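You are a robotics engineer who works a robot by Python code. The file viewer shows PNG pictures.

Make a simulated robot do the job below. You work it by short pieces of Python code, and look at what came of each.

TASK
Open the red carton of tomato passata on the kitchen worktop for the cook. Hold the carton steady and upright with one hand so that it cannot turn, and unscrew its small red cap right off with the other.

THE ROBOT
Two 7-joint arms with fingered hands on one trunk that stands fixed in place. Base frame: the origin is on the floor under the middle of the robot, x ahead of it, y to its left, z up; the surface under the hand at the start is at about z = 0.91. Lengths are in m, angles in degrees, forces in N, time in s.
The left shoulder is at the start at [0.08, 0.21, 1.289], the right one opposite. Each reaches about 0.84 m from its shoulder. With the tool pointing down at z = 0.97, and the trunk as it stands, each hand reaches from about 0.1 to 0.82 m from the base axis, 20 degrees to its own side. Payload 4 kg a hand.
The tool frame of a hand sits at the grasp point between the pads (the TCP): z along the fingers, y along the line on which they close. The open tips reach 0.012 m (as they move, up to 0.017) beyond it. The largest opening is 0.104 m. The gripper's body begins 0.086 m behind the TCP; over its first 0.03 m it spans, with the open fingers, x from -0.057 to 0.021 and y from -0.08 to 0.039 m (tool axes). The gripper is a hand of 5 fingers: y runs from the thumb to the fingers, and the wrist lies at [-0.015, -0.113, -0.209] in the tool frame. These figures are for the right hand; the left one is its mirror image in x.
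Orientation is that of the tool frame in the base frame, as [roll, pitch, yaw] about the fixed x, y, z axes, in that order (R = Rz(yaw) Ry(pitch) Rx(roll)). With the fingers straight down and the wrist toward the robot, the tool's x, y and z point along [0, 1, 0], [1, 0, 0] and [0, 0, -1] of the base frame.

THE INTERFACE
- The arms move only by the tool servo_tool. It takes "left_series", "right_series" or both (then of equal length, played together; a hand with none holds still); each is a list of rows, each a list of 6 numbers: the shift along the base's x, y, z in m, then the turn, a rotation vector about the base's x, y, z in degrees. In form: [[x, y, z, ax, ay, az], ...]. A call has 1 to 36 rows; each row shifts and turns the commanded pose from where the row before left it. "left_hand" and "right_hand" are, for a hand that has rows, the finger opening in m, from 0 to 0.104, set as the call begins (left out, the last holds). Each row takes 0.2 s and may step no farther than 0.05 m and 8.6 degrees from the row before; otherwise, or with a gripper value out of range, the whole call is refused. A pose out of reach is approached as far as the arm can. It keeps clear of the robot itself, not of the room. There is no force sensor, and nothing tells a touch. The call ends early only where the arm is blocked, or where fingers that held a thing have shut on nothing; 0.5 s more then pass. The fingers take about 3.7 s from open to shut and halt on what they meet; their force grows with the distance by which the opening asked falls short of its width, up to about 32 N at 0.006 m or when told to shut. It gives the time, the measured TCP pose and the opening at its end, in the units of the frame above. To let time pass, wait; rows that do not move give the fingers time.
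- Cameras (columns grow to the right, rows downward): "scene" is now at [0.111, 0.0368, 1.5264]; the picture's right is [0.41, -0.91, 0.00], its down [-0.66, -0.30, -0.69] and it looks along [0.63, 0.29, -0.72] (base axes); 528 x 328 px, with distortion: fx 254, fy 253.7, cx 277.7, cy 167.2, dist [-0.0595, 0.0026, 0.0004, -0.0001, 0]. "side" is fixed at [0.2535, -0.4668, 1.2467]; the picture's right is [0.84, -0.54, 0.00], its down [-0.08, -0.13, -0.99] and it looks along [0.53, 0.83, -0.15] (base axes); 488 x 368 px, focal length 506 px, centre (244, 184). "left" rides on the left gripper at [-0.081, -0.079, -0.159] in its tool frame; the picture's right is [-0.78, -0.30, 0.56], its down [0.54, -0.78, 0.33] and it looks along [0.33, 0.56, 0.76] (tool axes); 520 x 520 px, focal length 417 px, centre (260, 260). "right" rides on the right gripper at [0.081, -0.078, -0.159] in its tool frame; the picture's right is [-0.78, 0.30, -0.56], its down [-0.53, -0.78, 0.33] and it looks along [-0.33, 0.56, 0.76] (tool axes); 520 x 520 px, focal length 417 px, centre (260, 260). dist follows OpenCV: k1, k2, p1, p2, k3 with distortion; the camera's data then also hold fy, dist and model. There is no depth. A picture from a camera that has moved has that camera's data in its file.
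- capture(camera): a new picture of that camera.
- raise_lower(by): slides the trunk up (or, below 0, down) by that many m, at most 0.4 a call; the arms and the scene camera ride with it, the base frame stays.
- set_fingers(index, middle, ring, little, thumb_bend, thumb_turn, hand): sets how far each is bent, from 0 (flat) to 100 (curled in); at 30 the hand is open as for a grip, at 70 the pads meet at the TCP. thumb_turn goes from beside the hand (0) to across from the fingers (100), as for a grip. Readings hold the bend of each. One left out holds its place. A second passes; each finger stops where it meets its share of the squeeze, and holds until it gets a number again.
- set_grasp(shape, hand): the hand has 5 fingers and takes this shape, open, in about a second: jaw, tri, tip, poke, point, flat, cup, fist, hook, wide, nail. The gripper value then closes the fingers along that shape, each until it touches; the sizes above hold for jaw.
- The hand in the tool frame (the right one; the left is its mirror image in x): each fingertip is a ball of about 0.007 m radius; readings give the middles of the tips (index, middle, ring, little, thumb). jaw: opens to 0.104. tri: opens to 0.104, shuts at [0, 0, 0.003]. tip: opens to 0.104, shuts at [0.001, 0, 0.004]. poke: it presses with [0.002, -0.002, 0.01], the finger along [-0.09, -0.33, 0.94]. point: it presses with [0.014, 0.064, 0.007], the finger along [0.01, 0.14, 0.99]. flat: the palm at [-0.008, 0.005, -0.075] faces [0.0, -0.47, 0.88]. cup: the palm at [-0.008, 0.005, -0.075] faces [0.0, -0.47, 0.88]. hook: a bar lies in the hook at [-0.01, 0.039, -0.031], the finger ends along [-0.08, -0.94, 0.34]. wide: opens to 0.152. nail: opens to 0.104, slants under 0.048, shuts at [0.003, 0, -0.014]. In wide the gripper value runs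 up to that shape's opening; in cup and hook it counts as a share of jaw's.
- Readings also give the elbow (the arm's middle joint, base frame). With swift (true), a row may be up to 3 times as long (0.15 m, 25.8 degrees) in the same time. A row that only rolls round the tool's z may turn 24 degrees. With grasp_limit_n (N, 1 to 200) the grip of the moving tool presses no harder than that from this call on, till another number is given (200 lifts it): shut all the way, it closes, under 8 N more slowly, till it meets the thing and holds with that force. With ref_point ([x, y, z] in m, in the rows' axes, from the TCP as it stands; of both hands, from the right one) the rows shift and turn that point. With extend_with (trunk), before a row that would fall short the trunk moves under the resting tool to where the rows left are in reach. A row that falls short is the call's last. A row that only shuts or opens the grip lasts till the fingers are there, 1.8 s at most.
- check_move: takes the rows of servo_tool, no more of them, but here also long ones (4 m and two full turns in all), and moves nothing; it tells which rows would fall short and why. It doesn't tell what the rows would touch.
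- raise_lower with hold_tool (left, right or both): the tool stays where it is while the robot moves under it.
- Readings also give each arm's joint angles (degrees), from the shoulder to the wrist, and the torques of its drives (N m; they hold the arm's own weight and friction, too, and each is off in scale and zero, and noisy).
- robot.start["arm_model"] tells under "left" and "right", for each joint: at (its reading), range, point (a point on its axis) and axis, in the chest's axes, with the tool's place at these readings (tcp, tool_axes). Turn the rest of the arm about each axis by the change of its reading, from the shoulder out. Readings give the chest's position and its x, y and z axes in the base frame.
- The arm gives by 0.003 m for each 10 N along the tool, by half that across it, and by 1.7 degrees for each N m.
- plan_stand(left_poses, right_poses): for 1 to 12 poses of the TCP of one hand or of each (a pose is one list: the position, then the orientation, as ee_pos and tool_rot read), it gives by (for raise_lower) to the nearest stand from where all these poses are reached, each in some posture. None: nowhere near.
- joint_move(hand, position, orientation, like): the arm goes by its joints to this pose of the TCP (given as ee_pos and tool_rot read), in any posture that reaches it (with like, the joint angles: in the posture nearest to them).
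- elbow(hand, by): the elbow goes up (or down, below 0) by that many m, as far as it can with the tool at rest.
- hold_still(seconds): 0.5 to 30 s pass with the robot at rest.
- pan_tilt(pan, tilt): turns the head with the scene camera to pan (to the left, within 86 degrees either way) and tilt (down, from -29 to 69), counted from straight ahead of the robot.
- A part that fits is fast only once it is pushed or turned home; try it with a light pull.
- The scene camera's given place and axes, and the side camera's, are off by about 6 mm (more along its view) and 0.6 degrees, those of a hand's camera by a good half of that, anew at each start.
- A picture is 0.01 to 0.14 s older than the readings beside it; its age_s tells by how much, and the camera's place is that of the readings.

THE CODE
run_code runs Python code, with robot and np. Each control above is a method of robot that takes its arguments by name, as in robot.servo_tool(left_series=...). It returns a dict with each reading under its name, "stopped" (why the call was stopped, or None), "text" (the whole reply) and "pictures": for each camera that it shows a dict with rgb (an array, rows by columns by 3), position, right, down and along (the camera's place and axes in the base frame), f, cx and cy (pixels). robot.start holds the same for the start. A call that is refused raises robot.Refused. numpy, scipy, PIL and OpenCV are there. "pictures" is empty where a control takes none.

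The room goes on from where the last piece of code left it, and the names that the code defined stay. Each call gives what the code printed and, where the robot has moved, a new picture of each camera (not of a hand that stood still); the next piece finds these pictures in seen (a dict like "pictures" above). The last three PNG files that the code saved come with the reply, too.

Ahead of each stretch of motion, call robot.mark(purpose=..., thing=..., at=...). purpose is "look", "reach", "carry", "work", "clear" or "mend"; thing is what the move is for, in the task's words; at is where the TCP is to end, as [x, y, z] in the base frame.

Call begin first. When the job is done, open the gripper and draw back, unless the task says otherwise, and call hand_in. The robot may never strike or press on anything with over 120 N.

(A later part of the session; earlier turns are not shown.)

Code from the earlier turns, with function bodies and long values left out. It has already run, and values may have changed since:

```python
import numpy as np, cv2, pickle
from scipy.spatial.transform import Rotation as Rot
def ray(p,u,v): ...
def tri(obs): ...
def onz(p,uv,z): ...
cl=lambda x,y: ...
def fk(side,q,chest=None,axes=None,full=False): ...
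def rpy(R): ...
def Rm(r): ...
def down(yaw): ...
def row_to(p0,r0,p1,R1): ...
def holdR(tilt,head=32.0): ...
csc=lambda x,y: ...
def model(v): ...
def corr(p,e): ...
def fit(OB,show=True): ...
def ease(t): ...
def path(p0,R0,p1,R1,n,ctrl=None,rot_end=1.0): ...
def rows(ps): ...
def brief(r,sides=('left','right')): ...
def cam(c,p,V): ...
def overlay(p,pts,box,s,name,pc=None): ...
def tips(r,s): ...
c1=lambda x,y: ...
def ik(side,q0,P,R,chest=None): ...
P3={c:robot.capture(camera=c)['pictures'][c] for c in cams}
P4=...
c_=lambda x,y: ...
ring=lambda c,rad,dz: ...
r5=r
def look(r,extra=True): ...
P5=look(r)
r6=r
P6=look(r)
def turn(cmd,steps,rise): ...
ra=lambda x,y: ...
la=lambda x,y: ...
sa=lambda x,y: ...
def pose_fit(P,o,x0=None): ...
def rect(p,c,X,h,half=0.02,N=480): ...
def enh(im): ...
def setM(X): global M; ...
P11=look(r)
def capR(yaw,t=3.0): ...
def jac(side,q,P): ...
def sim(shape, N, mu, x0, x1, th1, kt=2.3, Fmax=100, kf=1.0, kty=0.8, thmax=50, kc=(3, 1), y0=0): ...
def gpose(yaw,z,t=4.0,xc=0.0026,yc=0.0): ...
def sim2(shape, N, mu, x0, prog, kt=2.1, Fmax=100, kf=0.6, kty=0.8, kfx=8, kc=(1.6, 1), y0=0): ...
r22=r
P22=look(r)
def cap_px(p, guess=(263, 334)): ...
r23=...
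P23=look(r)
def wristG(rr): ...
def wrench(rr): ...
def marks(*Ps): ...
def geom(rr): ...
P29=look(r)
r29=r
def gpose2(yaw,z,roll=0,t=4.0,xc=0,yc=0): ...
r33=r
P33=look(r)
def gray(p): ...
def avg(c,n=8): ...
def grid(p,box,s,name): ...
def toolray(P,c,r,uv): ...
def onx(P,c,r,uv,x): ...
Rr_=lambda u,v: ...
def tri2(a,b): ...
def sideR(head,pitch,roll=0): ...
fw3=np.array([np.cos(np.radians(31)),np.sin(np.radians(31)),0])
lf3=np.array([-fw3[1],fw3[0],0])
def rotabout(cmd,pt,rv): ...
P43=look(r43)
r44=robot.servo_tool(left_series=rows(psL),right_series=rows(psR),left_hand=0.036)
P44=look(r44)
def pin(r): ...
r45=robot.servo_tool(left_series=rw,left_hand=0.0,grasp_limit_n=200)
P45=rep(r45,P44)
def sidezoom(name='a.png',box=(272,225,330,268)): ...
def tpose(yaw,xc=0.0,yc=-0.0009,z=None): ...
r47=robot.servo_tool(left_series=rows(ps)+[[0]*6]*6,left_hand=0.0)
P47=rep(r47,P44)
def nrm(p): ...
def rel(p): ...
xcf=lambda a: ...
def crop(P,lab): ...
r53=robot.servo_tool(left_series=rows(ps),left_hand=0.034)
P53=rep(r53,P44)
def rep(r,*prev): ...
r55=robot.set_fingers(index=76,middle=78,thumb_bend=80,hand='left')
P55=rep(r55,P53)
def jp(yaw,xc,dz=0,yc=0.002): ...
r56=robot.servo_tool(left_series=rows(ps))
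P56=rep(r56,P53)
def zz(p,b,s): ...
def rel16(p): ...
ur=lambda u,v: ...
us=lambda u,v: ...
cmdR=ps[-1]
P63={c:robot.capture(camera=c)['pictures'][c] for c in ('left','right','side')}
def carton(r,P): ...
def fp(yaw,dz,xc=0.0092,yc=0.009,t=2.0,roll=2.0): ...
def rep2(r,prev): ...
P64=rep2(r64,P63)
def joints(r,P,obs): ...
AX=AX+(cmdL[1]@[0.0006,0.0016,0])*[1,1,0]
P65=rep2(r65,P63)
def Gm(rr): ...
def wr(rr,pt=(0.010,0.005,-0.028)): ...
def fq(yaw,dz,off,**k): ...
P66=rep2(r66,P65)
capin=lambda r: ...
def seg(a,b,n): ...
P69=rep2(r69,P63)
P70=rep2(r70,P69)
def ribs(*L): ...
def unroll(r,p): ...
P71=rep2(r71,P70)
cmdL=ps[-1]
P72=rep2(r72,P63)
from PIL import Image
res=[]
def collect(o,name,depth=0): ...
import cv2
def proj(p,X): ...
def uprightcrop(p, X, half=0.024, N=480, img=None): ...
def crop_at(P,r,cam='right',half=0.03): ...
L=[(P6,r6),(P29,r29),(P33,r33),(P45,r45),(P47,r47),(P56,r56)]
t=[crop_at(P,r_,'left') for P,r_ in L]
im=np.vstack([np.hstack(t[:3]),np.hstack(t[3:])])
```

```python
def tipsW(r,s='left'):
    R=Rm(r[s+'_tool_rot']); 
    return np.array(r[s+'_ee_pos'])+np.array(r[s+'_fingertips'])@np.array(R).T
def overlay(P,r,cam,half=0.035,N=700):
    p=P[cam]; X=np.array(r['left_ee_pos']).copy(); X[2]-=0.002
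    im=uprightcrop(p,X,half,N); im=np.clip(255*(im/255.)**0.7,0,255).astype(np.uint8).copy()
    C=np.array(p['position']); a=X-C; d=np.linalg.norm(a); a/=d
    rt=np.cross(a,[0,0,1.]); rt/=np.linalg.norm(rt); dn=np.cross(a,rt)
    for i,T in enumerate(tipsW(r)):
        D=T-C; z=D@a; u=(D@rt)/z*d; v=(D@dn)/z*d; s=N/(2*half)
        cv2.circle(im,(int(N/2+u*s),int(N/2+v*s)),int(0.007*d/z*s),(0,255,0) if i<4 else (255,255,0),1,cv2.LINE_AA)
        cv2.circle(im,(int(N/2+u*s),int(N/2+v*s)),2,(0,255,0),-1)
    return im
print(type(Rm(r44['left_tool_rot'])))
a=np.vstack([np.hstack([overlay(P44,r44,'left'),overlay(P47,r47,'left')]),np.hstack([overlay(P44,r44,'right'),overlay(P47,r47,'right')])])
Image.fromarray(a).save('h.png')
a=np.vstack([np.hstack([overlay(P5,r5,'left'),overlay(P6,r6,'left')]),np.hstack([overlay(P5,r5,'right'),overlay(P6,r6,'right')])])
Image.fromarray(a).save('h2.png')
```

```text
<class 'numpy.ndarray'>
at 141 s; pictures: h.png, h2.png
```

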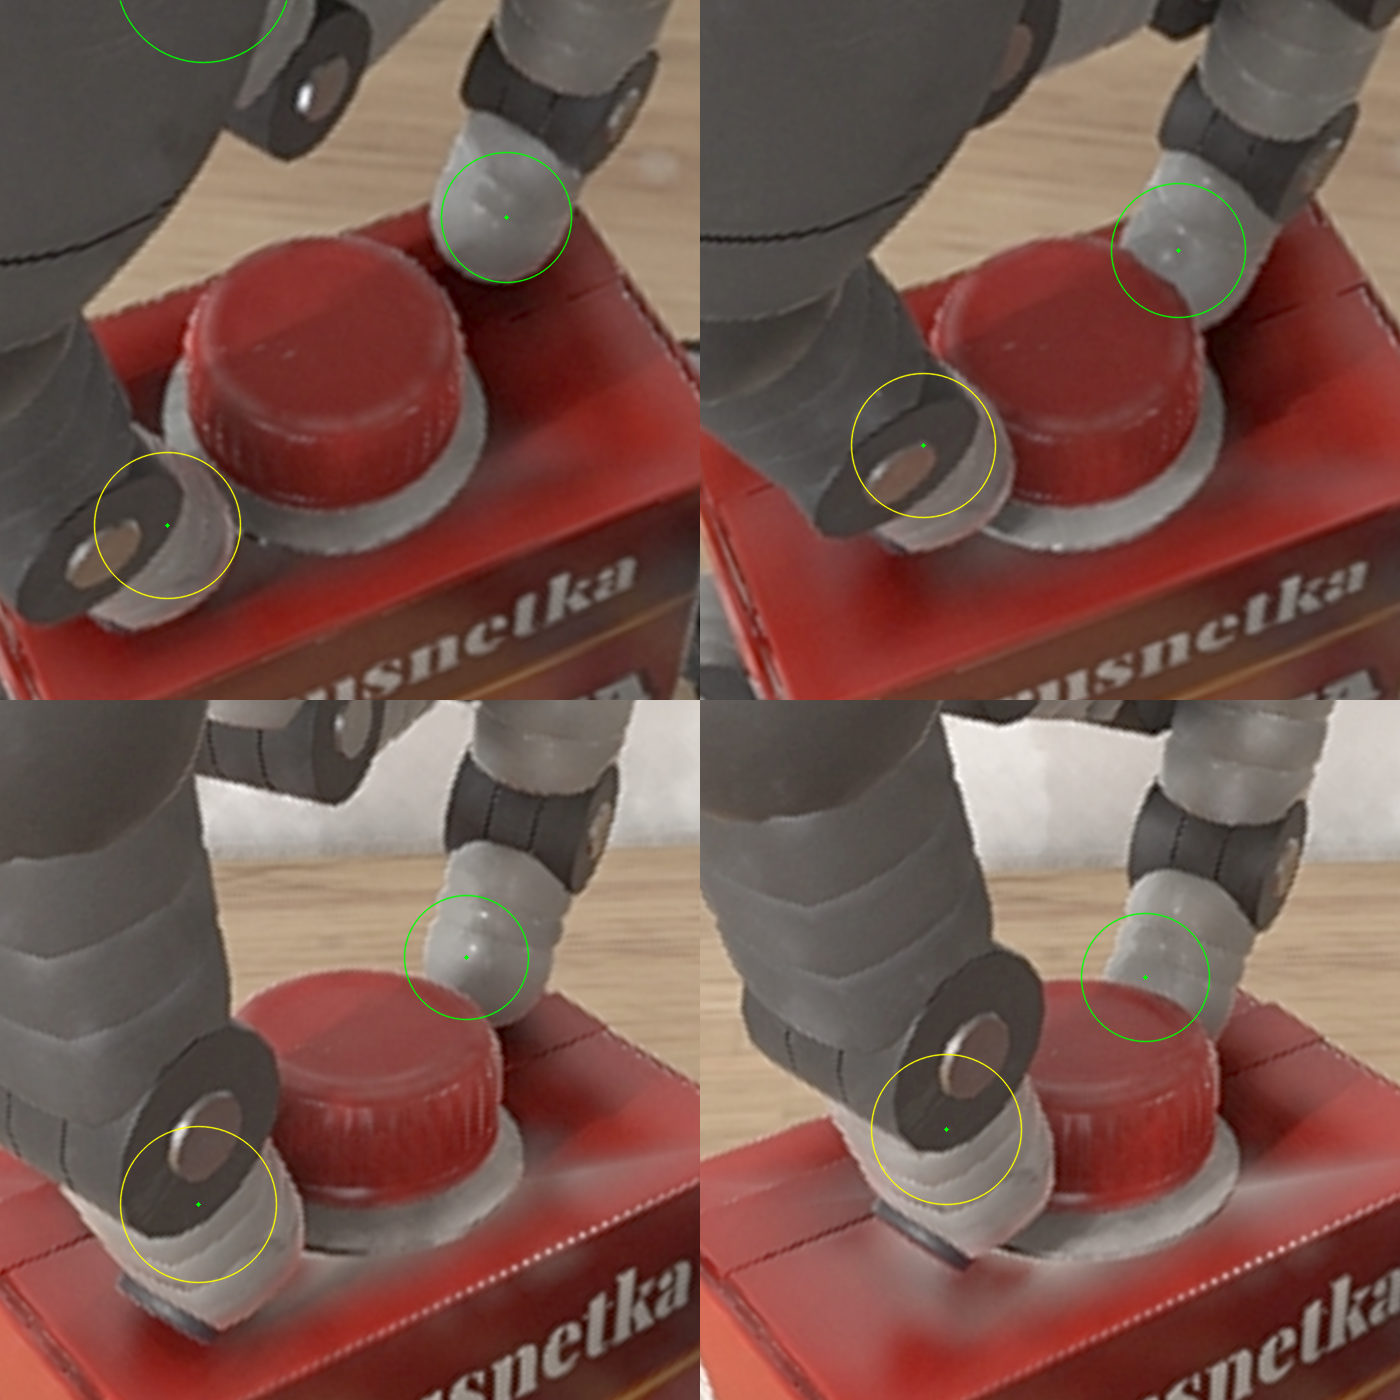

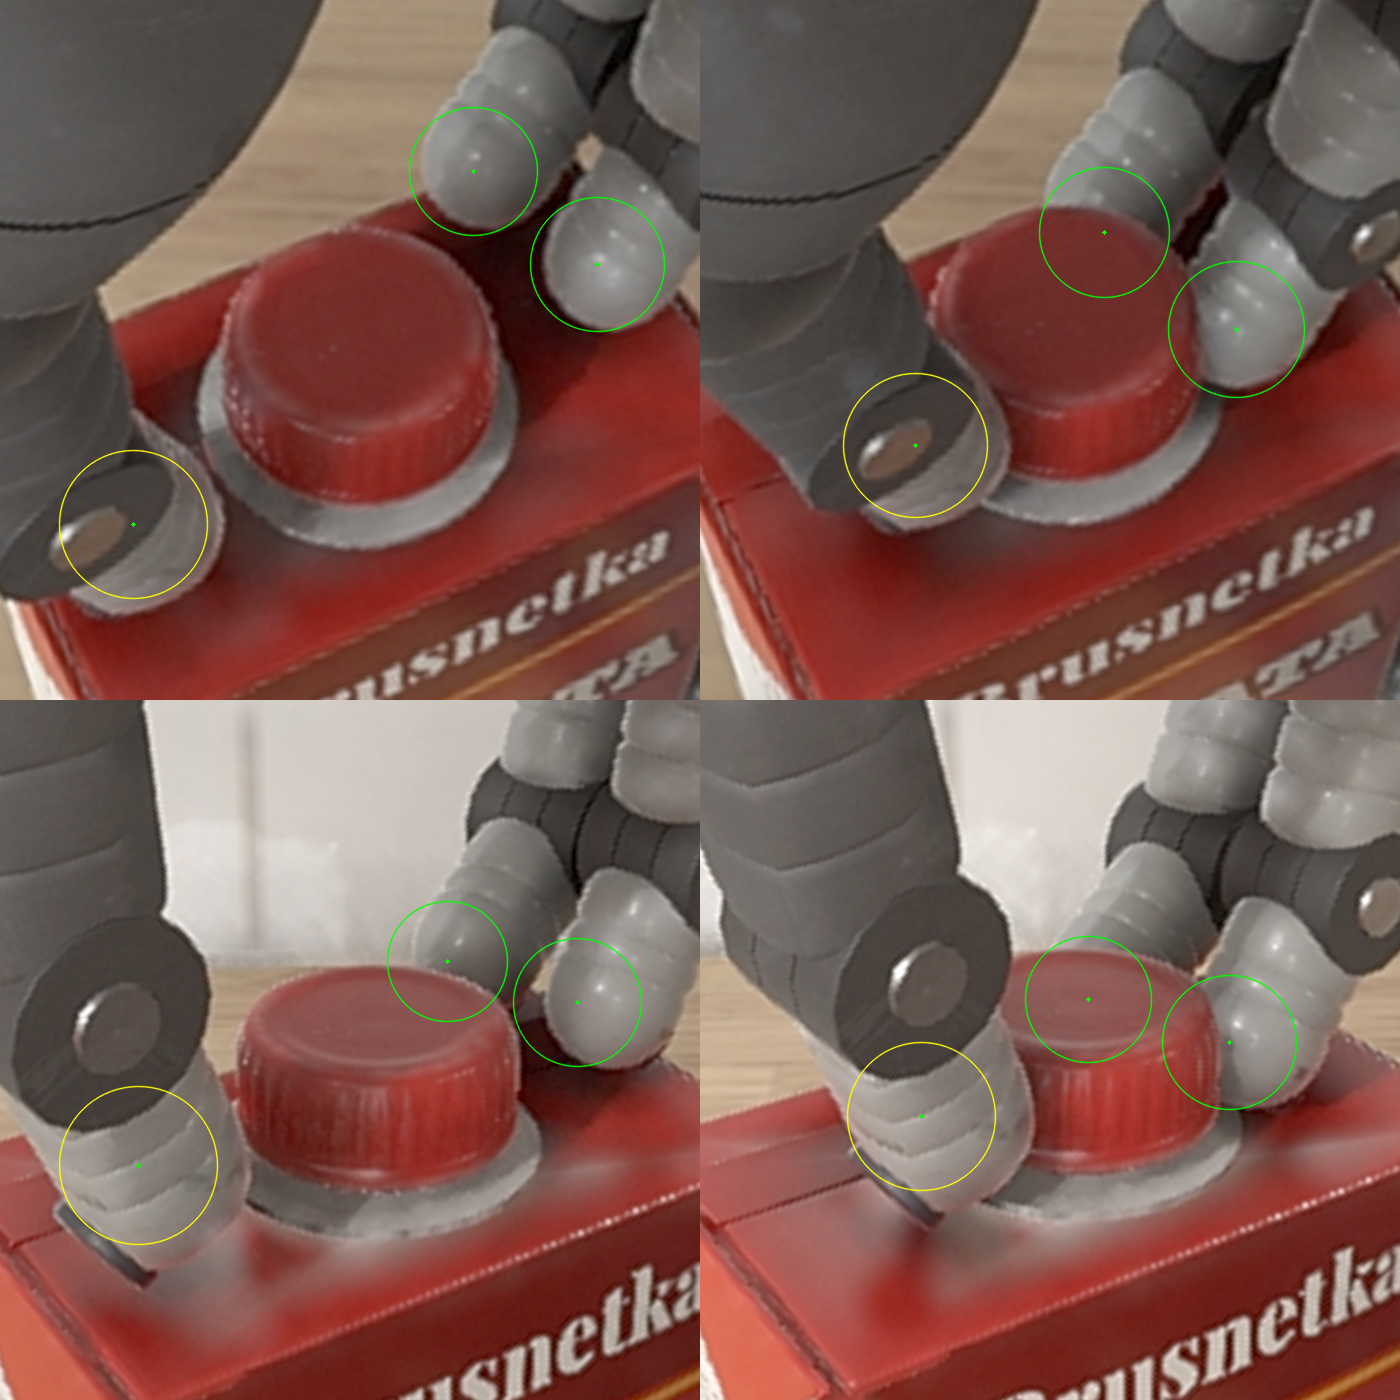

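```python
X=(0.7225,0.0959,1.046)
L=[P64,P65,P66,P69,P70,P71]
t=[uprightcrop(P['right'],X,0.035) for P in L]
im=np.vstack([np.hstack(t[:3]),np.hstack(t[3:])])
Image.fromarray(np.clip(255*(im/255.)**0.6,0,255).astype(np.uint8)).save('h.png')
t=[uprightcrop(P['side'],(0.7225,0.0959,1.06),0.06) for P in L]
im=np.vstack([np.hstack(t[:3]),np.hstack(t[3:])])
Image.fromarray(np.clip(255*(im/255.)**0.6,0,255).astype(np.uint8)).save('h2.png')
```

```text
at 141 s; pictures: h.png, h2.png
```

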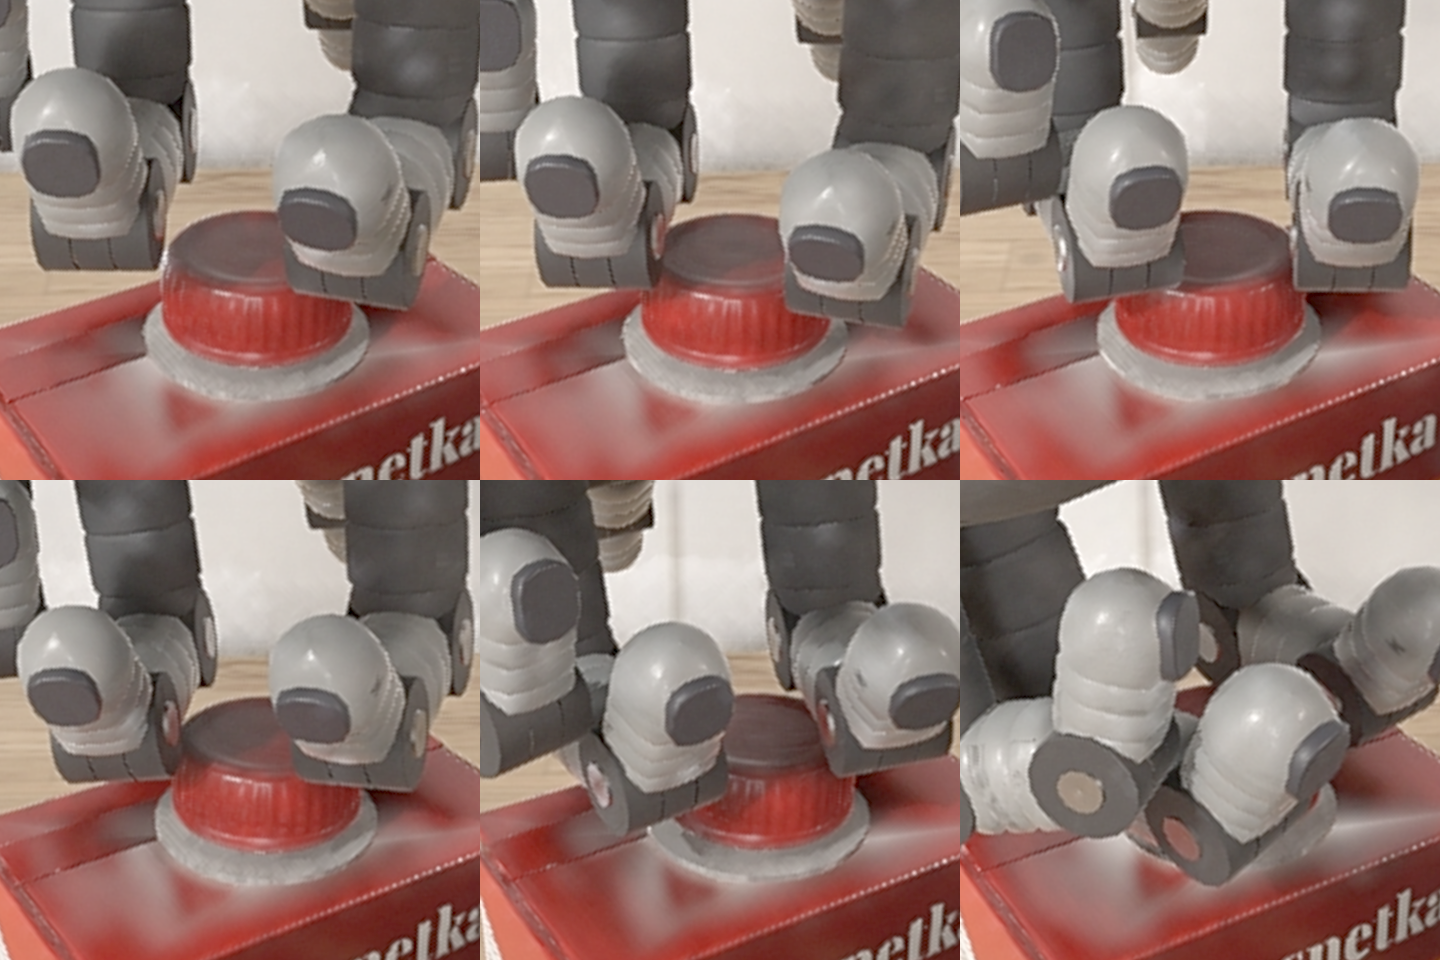

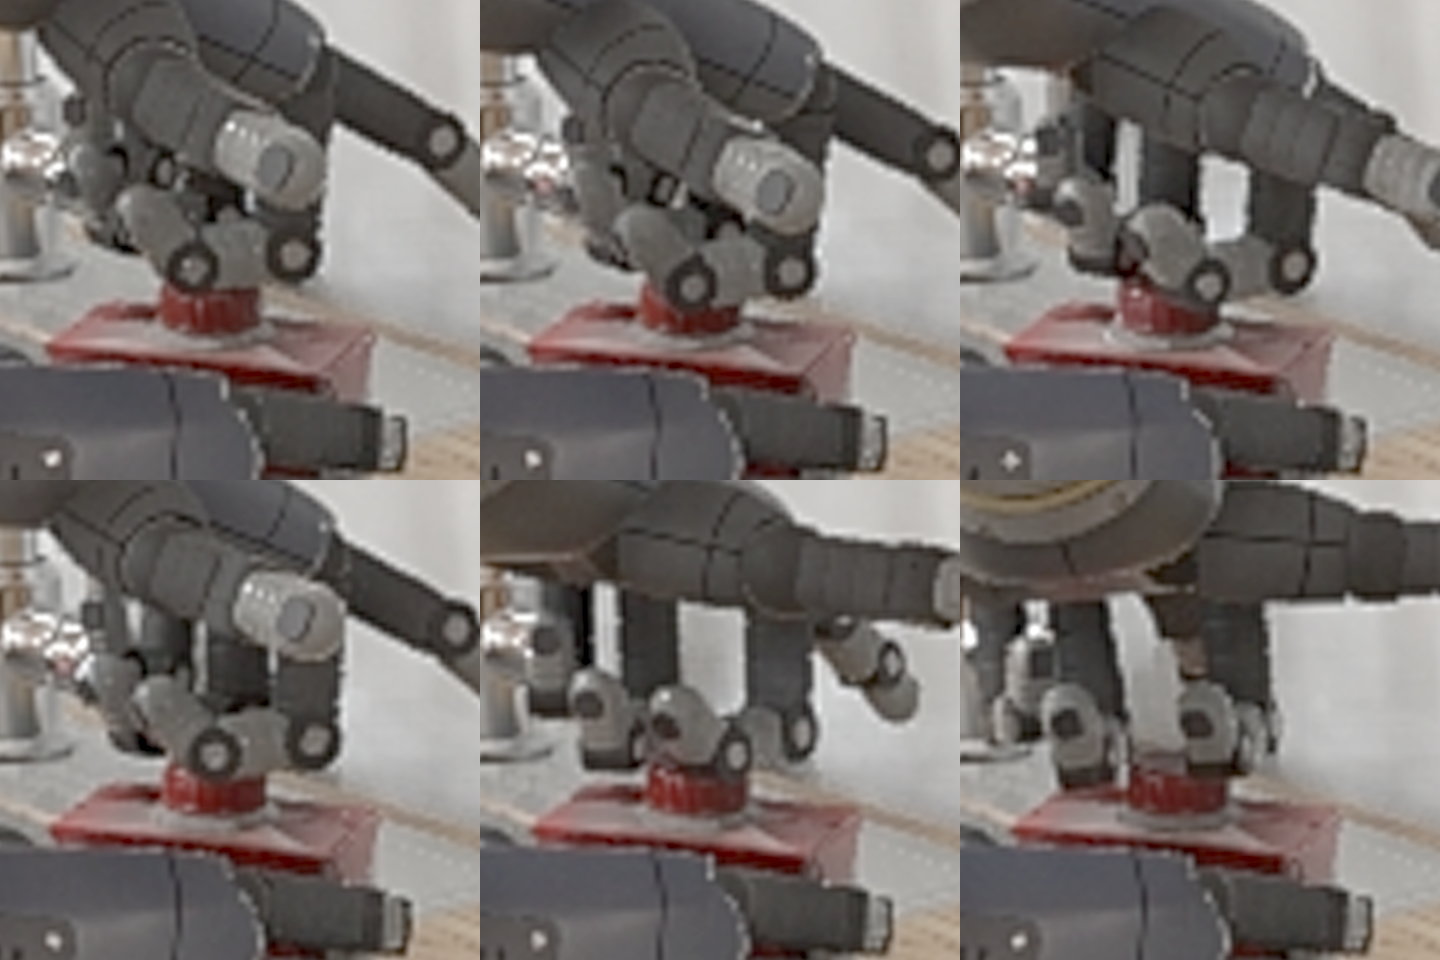

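```python
import dis
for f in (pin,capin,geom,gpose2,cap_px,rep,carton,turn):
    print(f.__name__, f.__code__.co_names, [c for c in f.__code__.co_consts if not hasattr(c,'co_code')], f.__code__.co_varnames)
for r_,P in ((r44,P44),(r45,P45),(r47,P47),(r53,P53),(r55,P55),(r22,P22),(r23,P23),(r5,P5),(r6,P6)):
    print(r_['time'], r_['left_ee_pos'], r_['left_tool_rot'], cap_px(P['left']), P['left'].get('age_s'), list(r_['pictures'].keys()))
print(gpose2(-45,1.046,t=3.5), AX, cmdL, cmdR)
```

```text
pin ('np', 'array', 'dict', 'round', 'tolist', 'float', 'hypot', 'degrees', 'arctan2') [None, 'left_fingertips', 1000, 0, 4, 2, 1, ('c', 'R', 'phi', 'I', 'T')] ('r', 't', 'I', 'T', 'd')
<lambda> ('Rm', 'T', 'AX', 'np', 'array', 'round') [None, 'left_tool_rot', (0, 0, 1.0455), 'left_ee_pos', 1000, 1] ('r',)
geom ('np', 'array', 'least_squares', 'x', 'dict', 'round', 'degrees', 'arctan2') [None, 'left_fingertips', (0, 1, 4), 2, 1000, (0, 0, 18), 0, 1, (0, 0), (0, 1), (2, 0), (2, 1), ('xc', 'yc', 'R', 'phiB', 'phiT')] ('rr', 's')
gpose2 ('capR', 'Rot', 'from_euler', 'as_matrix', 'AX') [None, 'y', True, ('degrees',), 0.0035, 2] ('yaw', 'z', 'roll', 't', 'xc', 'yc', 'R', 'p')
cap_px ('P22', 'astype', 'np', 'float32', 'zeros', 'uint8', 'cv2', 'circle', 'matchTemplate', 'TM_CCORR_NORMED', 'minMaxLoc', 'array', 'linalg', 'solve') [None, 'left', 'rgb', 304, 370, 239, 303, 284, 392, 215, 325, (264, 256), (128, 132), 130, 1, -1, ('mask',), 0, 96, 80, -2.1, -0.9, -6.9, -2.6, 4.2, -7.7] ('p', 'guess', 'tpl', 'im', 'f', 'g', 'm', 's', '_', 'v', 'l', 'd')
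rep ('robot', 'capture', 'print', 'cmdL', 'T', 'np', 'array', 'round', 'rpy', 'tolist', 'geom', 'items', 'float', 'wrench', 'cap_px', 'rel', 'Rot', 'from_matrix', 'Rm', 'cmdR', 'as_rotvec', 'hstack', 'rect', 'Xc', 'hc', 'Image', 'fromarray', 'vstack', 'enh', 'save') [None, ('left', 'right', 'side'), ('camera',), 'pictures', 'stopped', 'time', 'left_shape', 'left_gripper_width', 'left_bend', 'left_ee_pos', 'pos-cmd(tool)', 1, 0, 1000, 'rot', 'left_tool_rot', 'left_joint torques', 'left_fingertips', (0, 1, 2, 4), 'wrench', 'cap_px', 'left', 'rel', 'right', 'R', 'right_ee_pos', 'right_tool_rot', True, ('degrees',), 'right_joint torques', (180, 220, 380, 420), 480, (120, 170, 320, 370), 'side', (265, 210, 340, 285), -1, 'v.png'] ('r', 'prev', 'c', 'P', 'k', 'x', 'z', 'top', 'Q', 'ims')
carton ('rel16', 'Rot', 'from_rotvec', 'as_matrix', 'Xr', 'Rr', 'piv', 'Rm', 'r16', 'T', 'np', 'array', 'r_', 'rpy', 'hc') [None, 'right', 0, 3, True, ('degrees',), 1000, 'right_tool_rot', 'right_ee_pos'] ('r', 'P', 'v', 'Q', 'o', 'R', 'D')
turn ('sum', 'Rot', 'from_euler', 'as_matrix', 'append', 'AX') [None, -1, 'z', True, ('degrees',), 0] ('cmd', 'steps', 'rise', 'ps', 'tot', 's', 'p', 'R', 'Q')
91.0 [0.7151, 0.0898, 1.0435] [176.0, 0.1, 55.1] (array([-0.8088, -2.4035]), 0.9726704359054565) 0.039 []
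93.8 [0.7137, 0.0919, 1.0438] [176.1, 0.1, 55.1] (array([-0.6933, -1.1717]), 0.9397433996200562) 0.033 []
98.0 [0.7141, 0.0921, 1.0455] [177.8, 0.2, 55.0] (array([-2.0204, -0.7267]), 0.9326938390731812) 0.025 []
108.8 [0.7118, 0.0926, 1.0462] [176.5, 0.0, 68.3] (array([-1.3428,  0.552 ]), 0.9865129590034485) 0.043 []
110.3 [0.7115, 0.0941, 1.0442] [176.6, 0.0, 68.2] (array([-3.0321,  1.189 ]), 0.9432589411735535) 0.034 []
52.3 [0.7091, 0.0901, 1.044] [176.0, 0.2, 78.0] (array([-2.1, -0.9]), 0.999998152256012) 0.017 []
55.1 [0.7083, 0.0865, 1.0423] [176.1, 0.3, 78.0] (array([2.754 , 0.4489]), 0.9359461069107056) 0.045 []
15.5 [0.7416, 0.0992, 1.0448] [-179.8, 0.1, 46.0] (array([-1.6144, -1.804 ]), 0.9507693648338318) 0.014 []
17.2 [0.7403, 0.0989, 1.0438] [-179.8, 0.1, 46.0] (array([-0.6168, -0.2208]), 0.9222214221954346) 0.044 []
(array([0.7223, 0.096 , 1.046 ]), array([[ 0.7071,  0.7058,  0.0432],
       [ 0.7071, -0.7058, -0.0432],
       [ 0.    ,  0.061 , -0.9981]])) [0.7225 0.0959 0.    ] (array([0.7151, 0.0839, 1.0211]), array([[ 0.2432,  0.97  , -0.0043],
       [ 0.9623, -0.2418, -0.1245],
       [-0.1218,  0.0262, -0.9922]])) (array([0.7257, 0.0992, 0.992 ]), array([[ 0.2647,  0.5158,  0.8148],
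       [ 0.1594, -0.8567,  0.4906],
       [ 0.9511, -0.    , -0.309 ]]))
at 141 s; pictures: none, as the robot has not moved
```

```python
def lerp_poses(a,b,n,ez=True):
    ps=[a]
    rv=Rot.from_matrix(b[1]@a[1].T).as_rotvec()
    for i in range(1,n+1):
        s=i/n
        if ez: s=s*s*(3-2*s)
        ps.append((a[0]+(b[0]-a[0])*s, Rot.from_rotvec(rv*s).as_matrix()@a[1]))
    return ps
def torows(ps):
    return [list(map(float,np.r_[q[0]-p[0],Rot.from_matrix(q[1]@p[1].T).as_rotvec(degrees=True)])) for p,q in zip(ps[:-1],ps[1:])]
def st_(r):
    f=np.array(r['left_fingertips'])*1000
    print(r['time'],r['stopped'],r['left_shape'],'w',r['left_gripper_width'],r['left_ee_pos'],r['left_tool_rot'],[int(b) for b in r['left_bend']],'I',f[0].round(1),'M',f[1].round(1),'R',f[2].round(1),'T',f[4].round(1),{k:np.round(v,2).tolist() for k,v in wr(r,(0,0,0.003)).items()})
goal=gpose2(-45,1.046,t=3.0,xc=0.0005,yc=0.0005)
robot.mark(purpose='reach',thing='red cap',at=[float(x) for x in goal[0]])
a=gpose2(-22,1.068,t=3.0)
ps=lerp_poses(cmdL,a,4)
# rise first, shift sideways later
for i,(s) in enumerate([0,0.0,0.25,0.7,1.0]):
    ps[i]=(np.r_[cmdL[0][:2]+(a[0][:2]-cmdL[0][:2])*s,ps[i][0][2]],ps[i][1])
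r=robot.servo_tool(left_series=torows(ps)); cmdL=a; st_(r)
assert r['stopped'] is None and r['left_ee_pos'][2]>1.063
b=gpose2(-45,1.066,t=3.0,xc=0.0005,yc=0.0005)
r73=robot.servo_tool(left_series=torows(lerp_poses(cmdL,b,8)),left_hand=0.038); cmdL=b; st_(r73)
```

```text
142.6 None fingers w 0.0928 [0.7231, 0.0961, 1.0682] [176.9, 0.2, 68.3] [94, 1, 94, 100, 34, 3] I [ -4.7 -12.3 -48.2] M [  9.8 106.1 -18.4] R [ 23.9 -15.3 -53.1] T [-108.6  -23.2  -77.9] {'fw': -0.6, 'lf': 0.5, 'Fz': 0.8, 'M': [-0.07, 0.03], 'T': -0.12}
144.6 None jaw w 0.0366 [0.722, 0.096, 1.0687] [176.7, 0.1, 44.9] [55, 56, 56, 56, 55, 100] I [-6.2 25.6  4.5] M [10.9 26.1  3.9] R [26.9 25.7 -0.2] T [  0.9 -26.    3.5] {'fw': -0.2, 'lf': 0.0, 'Fz': 1.2, 'M': [-0.0, -0.01], 'T': 0.08}
at 145 s; pictures: scene, left, side
```

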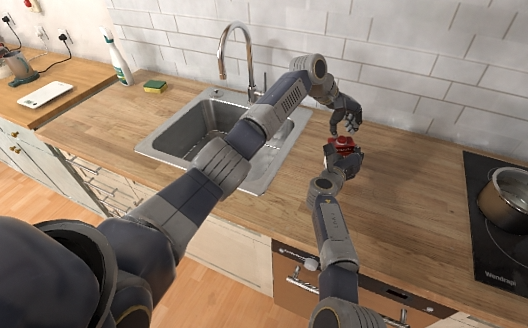

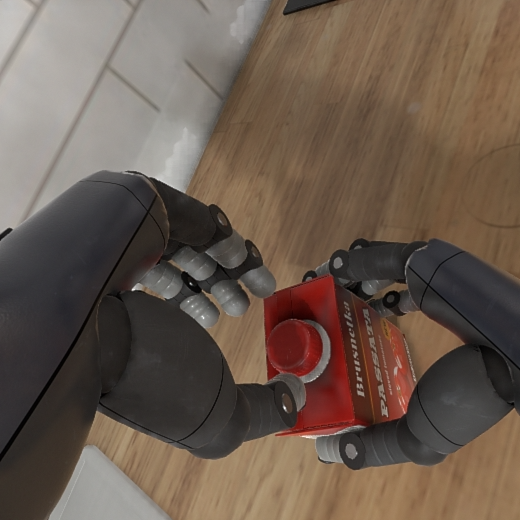

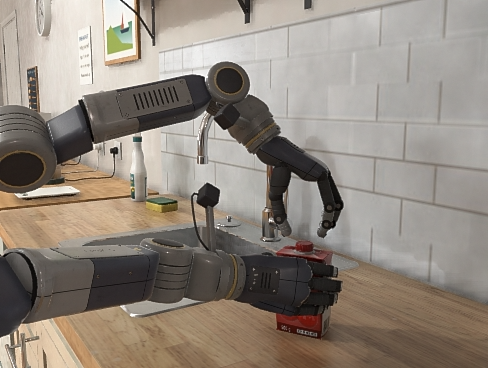

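```python
def cap_all():
    return {c:robot.capture(camera=c)['pictures'][c] for c in ('left','right','side')}
P73=cap_all()
def planeview(p,c,z,half=0.024,N=480):
    # top view: up = fw3, left = lf3
    u=np.linspace(-half,half,N); U,V=np.meshgrid(u,u)
    Xw=np.array([c[0],c[1],z])-U[...,None]*np.array(lf3)-V[...,None]*np.array(fw3)
    D=Xw-np.array(p['position']); zz_=D@np.array(p['along'])
    mx=(p['cx']+p['f']*(D@np.array(p['right']))/zz_).astype(np.float32); my=(p['cy']+p['f']*(D@np.array(p['down']))/zz_).astype(np.float32)
    im=cv2.remap(p['rgb'],mx,my,cv2.INTER_CUBIC)
    return np.clip(255*(im/255.)**0.75,0,255).astype(np.uint8).copy()
def pv(P,r,cam='left'):
    im=planeview(P[cam],r['left_ee_pos'],1.0455)
    cv2.circle(im,(240,240),137,(0,255,0),1,cv2.LINE_AA); cv2.circle(im,(240,240),2,(0,255,0),-1)
    return im
print(fw3,lf3)
a=np.vstack([np.hstack([pv(P6,r6,c),pv(P45,r45,c),pv(P73,r73,c)]) for c in ('left','right')])
Image.fromarray(a).save('h.png')
```

```text
[0.8572 0.515  0.    ] [-0.515   0.8572  0.    ]
at 145 s; pictures: h.png
```

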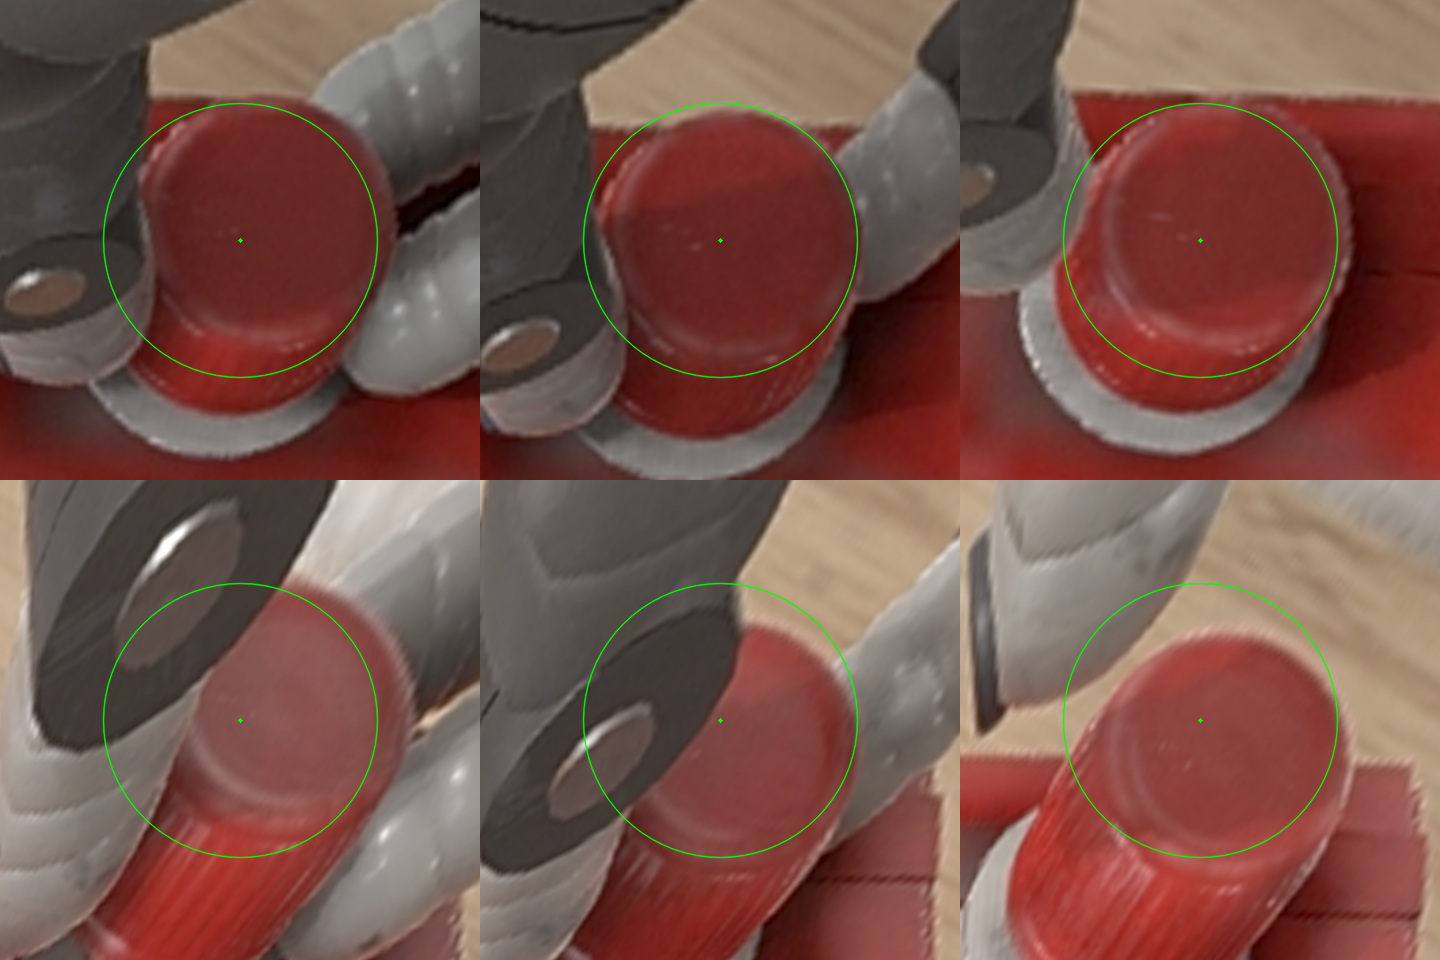

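```python
goal=gpose2(-45,1.0455,t=3.0,xc=0.0005,yc=-0.0003)
r=robot.servo_tool(left_series=torows(lerp_poses(cmdL,goal,4))); cmdL=goal; st_(r)
print(cap_px(robot.capture(camera='left')['pictures']['left']))
Z=[[0.0]*6]
ramp=[]
r=robot.servo_tool(left_series=Z*1,left_hand=0.0,grasp_limit_n=5); st_(r); print(r['right_gripper_width'])
ramp.append((5,r,cap_all()))
r=robot.servo_tool(left_series=Z*1,left_hand=0.0,grasp_limit_n=10); st_(r); print(r['right_gripper_width'])
ramp.append((10,r,cap_all()))
print(r['text'][:600])
a=np.vstack([np.hstack([overlay(P,r_,c,N=600) for _,r_,P in ramp]) for c in ('left','right')])
Image.fromarray(a).save('h.png')
```

```text
145.9 None jaw w 0.0375 [0.7232, 0.0946, 1.0455] [176.8, 0.1, 45.1] [55, 55, 56, 56, 55, 100] I [-6.2 25.6  4.5] M [10.9 26.1  3.9] R [26.9 25.7 -0.2] T [ -0.5 -27.    2.5] {'fw': 0.2, 'lf': -0.6, 'Fz': 1.2, 'M': [-0.05, 0.02], 'T': -0.13}
(array([-1.655 , -1.6963]), 0.9534260034561157)
147.2 None jaw w 0.0197 [0.7222, 0.0951, 1.046] [176.7, 0.1, 45.1] [62, 64, 69, 69, 61, 100] I [-6.1 17.9  3.7] M [11.1 14.7  4.2] R [27.6  8.8 -1.2] T [  0.2 -20.9   3.4] {'fw': -0.1, 'lf': 1.0, 'Fz': 0.8, 'M': [-0.02, -0.02], 'T': 0.01}
0.0626
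147.9 None jaw w 0.0175 [0.7222, 0.0953, 1.046] [176.7, 0.1, 45.1] [62, 64, 69, 69, 62, 100] I [-5.9 16.7  4.1] M [11.1 14.7  4.2] R [27.6  8.8 -1.2] T [ -0.3 -19.3   2.9] {'fw': 0.3, 'lf': 0.5, 'Fz': 1.2, 'M': [-0.03, 0.0], 'T': -0.09}
0.0626
time: 147.9
left_ee_pos: [0.7222, 0.0953, 1.046]
left_tool_rot: [176.7, 0.1, 45.1]
left_gripper_width: 0.0175
left_shape: jaw
left_bend: [62.0, 64.0, 69.0, 69.0, 62.0, 100.0]
left_fingertips: [[-0.0059, 0.0167, 0.0041], [0.0111, 0.0147, 0.0042], [0.0276, 0.0088, -0.0012], [0.043, 0.0101, -0.0132], [-0.0003, -0.0193, 0.0029]]
left_joint angles: [7.6, 71.9, -34.2, 33.4, 56.2, -66.7, -37.2]
left_joint torques: [0.63, 23.82, 3.04, 6.88, 0.6, 0.65, -0.04]
left_elbow: [0.3571, 0.2563, 1.1814]
right_ee_pos: [0.7265, 0.0989, 0.9977]
right_tool_rot: [178.9, -72.3, 32.0]
right_gripper_width: 0.0626
righ
at 148 s; pictures: scene, left, side, h.png
```

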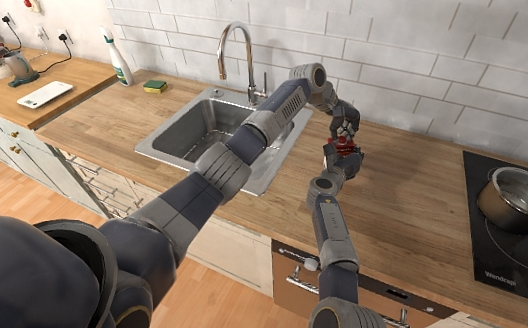

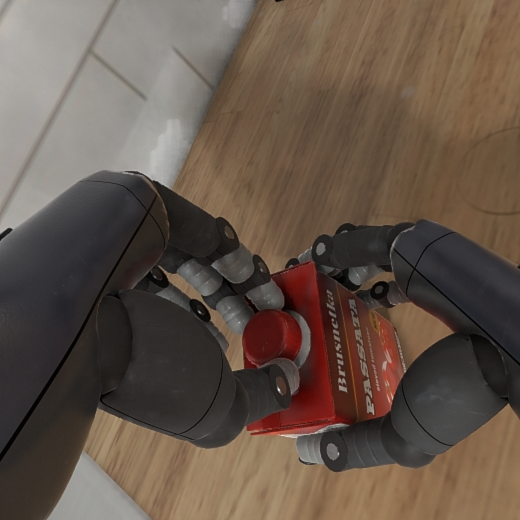

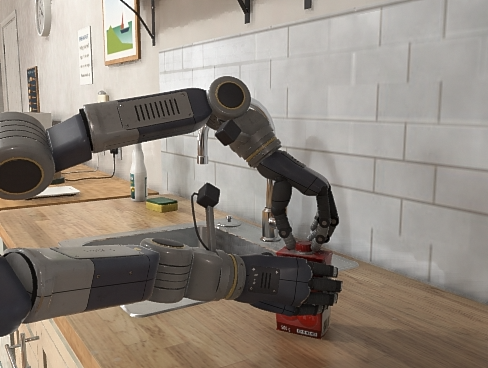

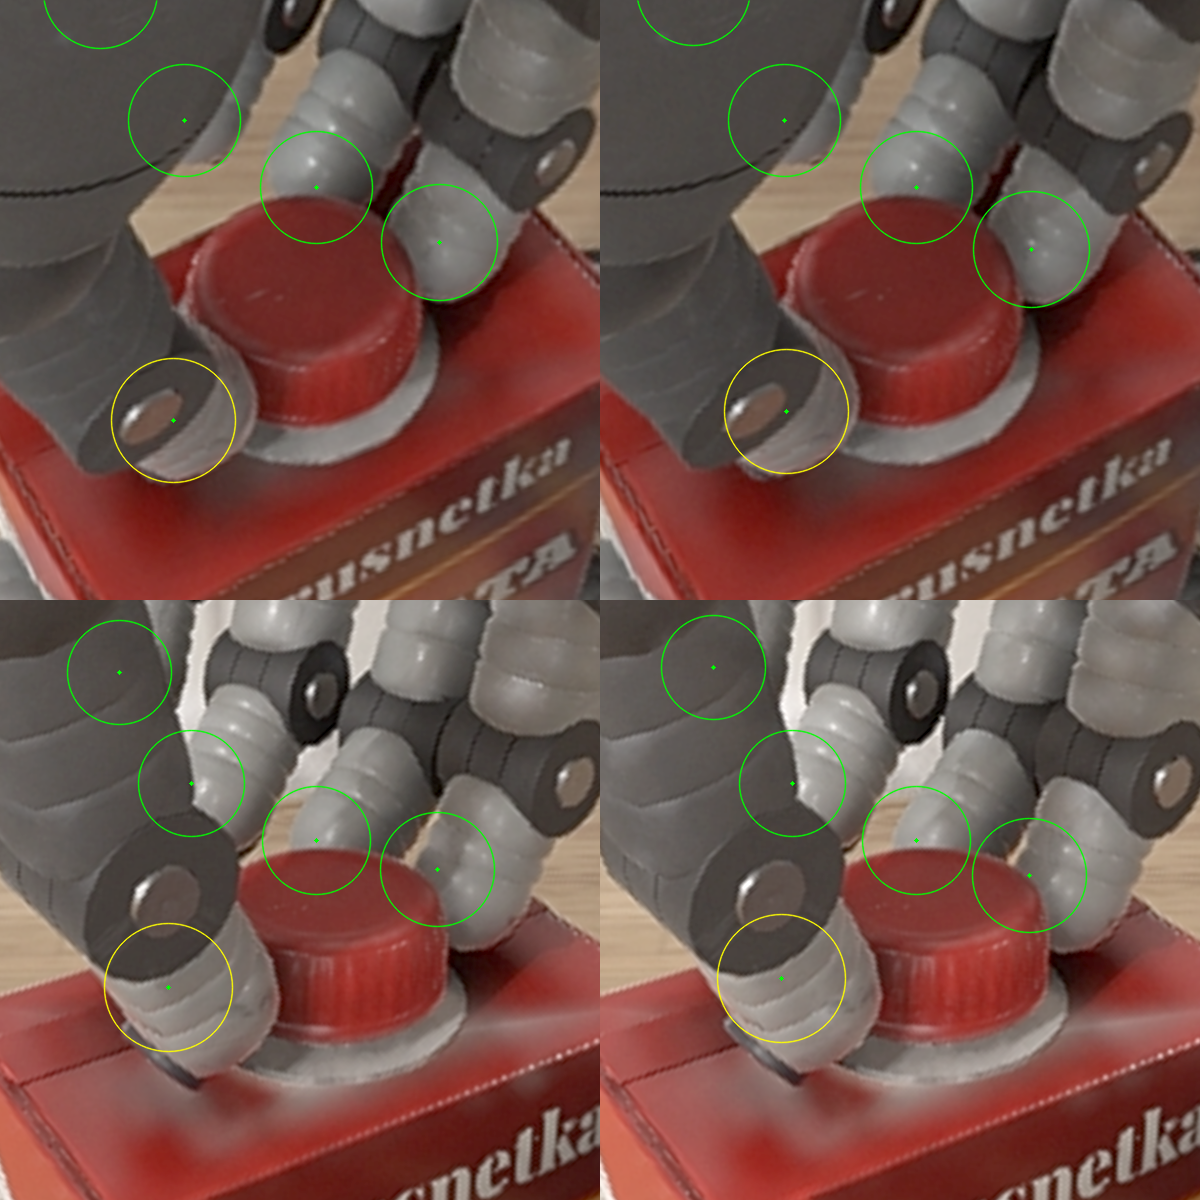

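```python
for F in (18,200):
    r=robot.servo_tool(left_series=Z*1,left_hand=0.0,grasp_limit_n=F); st_(r); print(r['right_gripper_width'])
    ramp.append((F,r,cap_all()))
for F,r_,P in ramp: print(F,geom(r_))
X=np.array([0.7222,0.0953,1.05])
a=np.vstack([np.hstack([uprightcrop(P[c],X,0.035,400) for _,r_,P in ramp]) for c in ('left','right')])
Image.fromarray(np.clip(255*(a/255.)**0.7,0,255).astype(np.uint8)).save('h.png')
g=[cv2.GaussianBlur(cv2.cvtColor(P['left']['rgb'],cv2.COLOR_RGB2GRAY),(0,0),0.8) for _,r_,P in ramp]
pts=np.array([[283,386],[262,265],[229,232],[266,295],[236,312],[270,333],[240,400]],np.float32).reshape(-1,1,2)
for k in range(1,len(g)):
    q,s,e=cv2.calcOpticalFlowPyrLK(g[0],g[k],pts,None,winSize=(23,23),maxLevel=1)
    print(ramp[k][0],((q-pts).reshape(-1,2)*0.46).round(2).tolist())
```

```text
148.6 None jaw w 0.0163 [0.722, 0.0956, 1.0458] [176.7, 0.1, 45.1] [62, 64, 70, 70, 62, 100] I [-6.9 16.3  4.9] M [11.1 14.7  4.2] R [26.9  8.1  0.4] T [ -0.2 -18.    3.5] {'fw': 0.4, 'lf': 0.6, 'Fz': 2.0, 'M': [-0.07, 0.0], 'T': -0.11}
0.0626
149.8 None jaw w 0.0114 [0.7224, 0.0955, 1.0459] [176.7, 0.1, 45.1] [62, 64, 70, 70, 62, 100] I [-6.9 16.3  4.9] M [10.6 13.9  5.3] R [26.8  6.5  0. ] T [ -0.2 -18.    3.5] {'fw': -1.2, 'lf': -0.5, 'Fz': 3.9, 'M': [0.02, 0.01], 'T': 0.05}
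0.0627
5 {'xc': np.float64(-0.7), 'yc': np.float64(-1.0), 'R': np.float64(19.6), 'phiB': 16, 'phiT': 3}
10 {'xc': np.float64(0.7), 'yc': np.float64(-0.6), 'R': np.float64(18.5), 'phiB': 21, 'phiT': -3}
18 {'xc': np.float64(0.7), 'yc': np.float64(0.1), 'R': np.float64(17.9), 'phiB': 25, 'phiT': -3}
200 {'xc': np.float64(-0.2), 'yc': np.float64(-0.0), 'R': np.float64(17.7), 'phiB': 22, 'phiT': 0}
10 [[-0.4300000071525574, -0.7599999904632568], [0.15000000596046448, 0.1899999976158142], [0.1899999976158142, 0.550000011920929], [0.5899999737739563, 0.30000001192092896], [0.4000000059604645, 0.1899999976158142], [0.27000001072883606, 0.8399999737739563], [-0.17000000178813934, 0.17000000178813934]]
18 [[-0.8199999928474426, -2.059999942779541], [0.5, 0.1599999964237213], [0.5400000214576721, 0.6100000143051147], [0.9599999785423279, 0.5], [0.23000000417232513, 0.8999999761581421], [0.20000000298023224, 1.75], [-0.20000000298023224, -0.3199999928474426]]
200 [[-1.3700000047683716, -3.740000009536743], [0.7300000190734863, 0.8100000023841858], [0.7699999809265137, 1.5199999809265137], [1.5499999523162842, 0.8500000238418579], [1.0399999618530273, 1.1200000047683716], [0.36000001430511475, 6.159999847412109], [-0.20999999344348907, -0.6000000238418579]]
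at 150 s; pictures: scene, left, side, h.png
```

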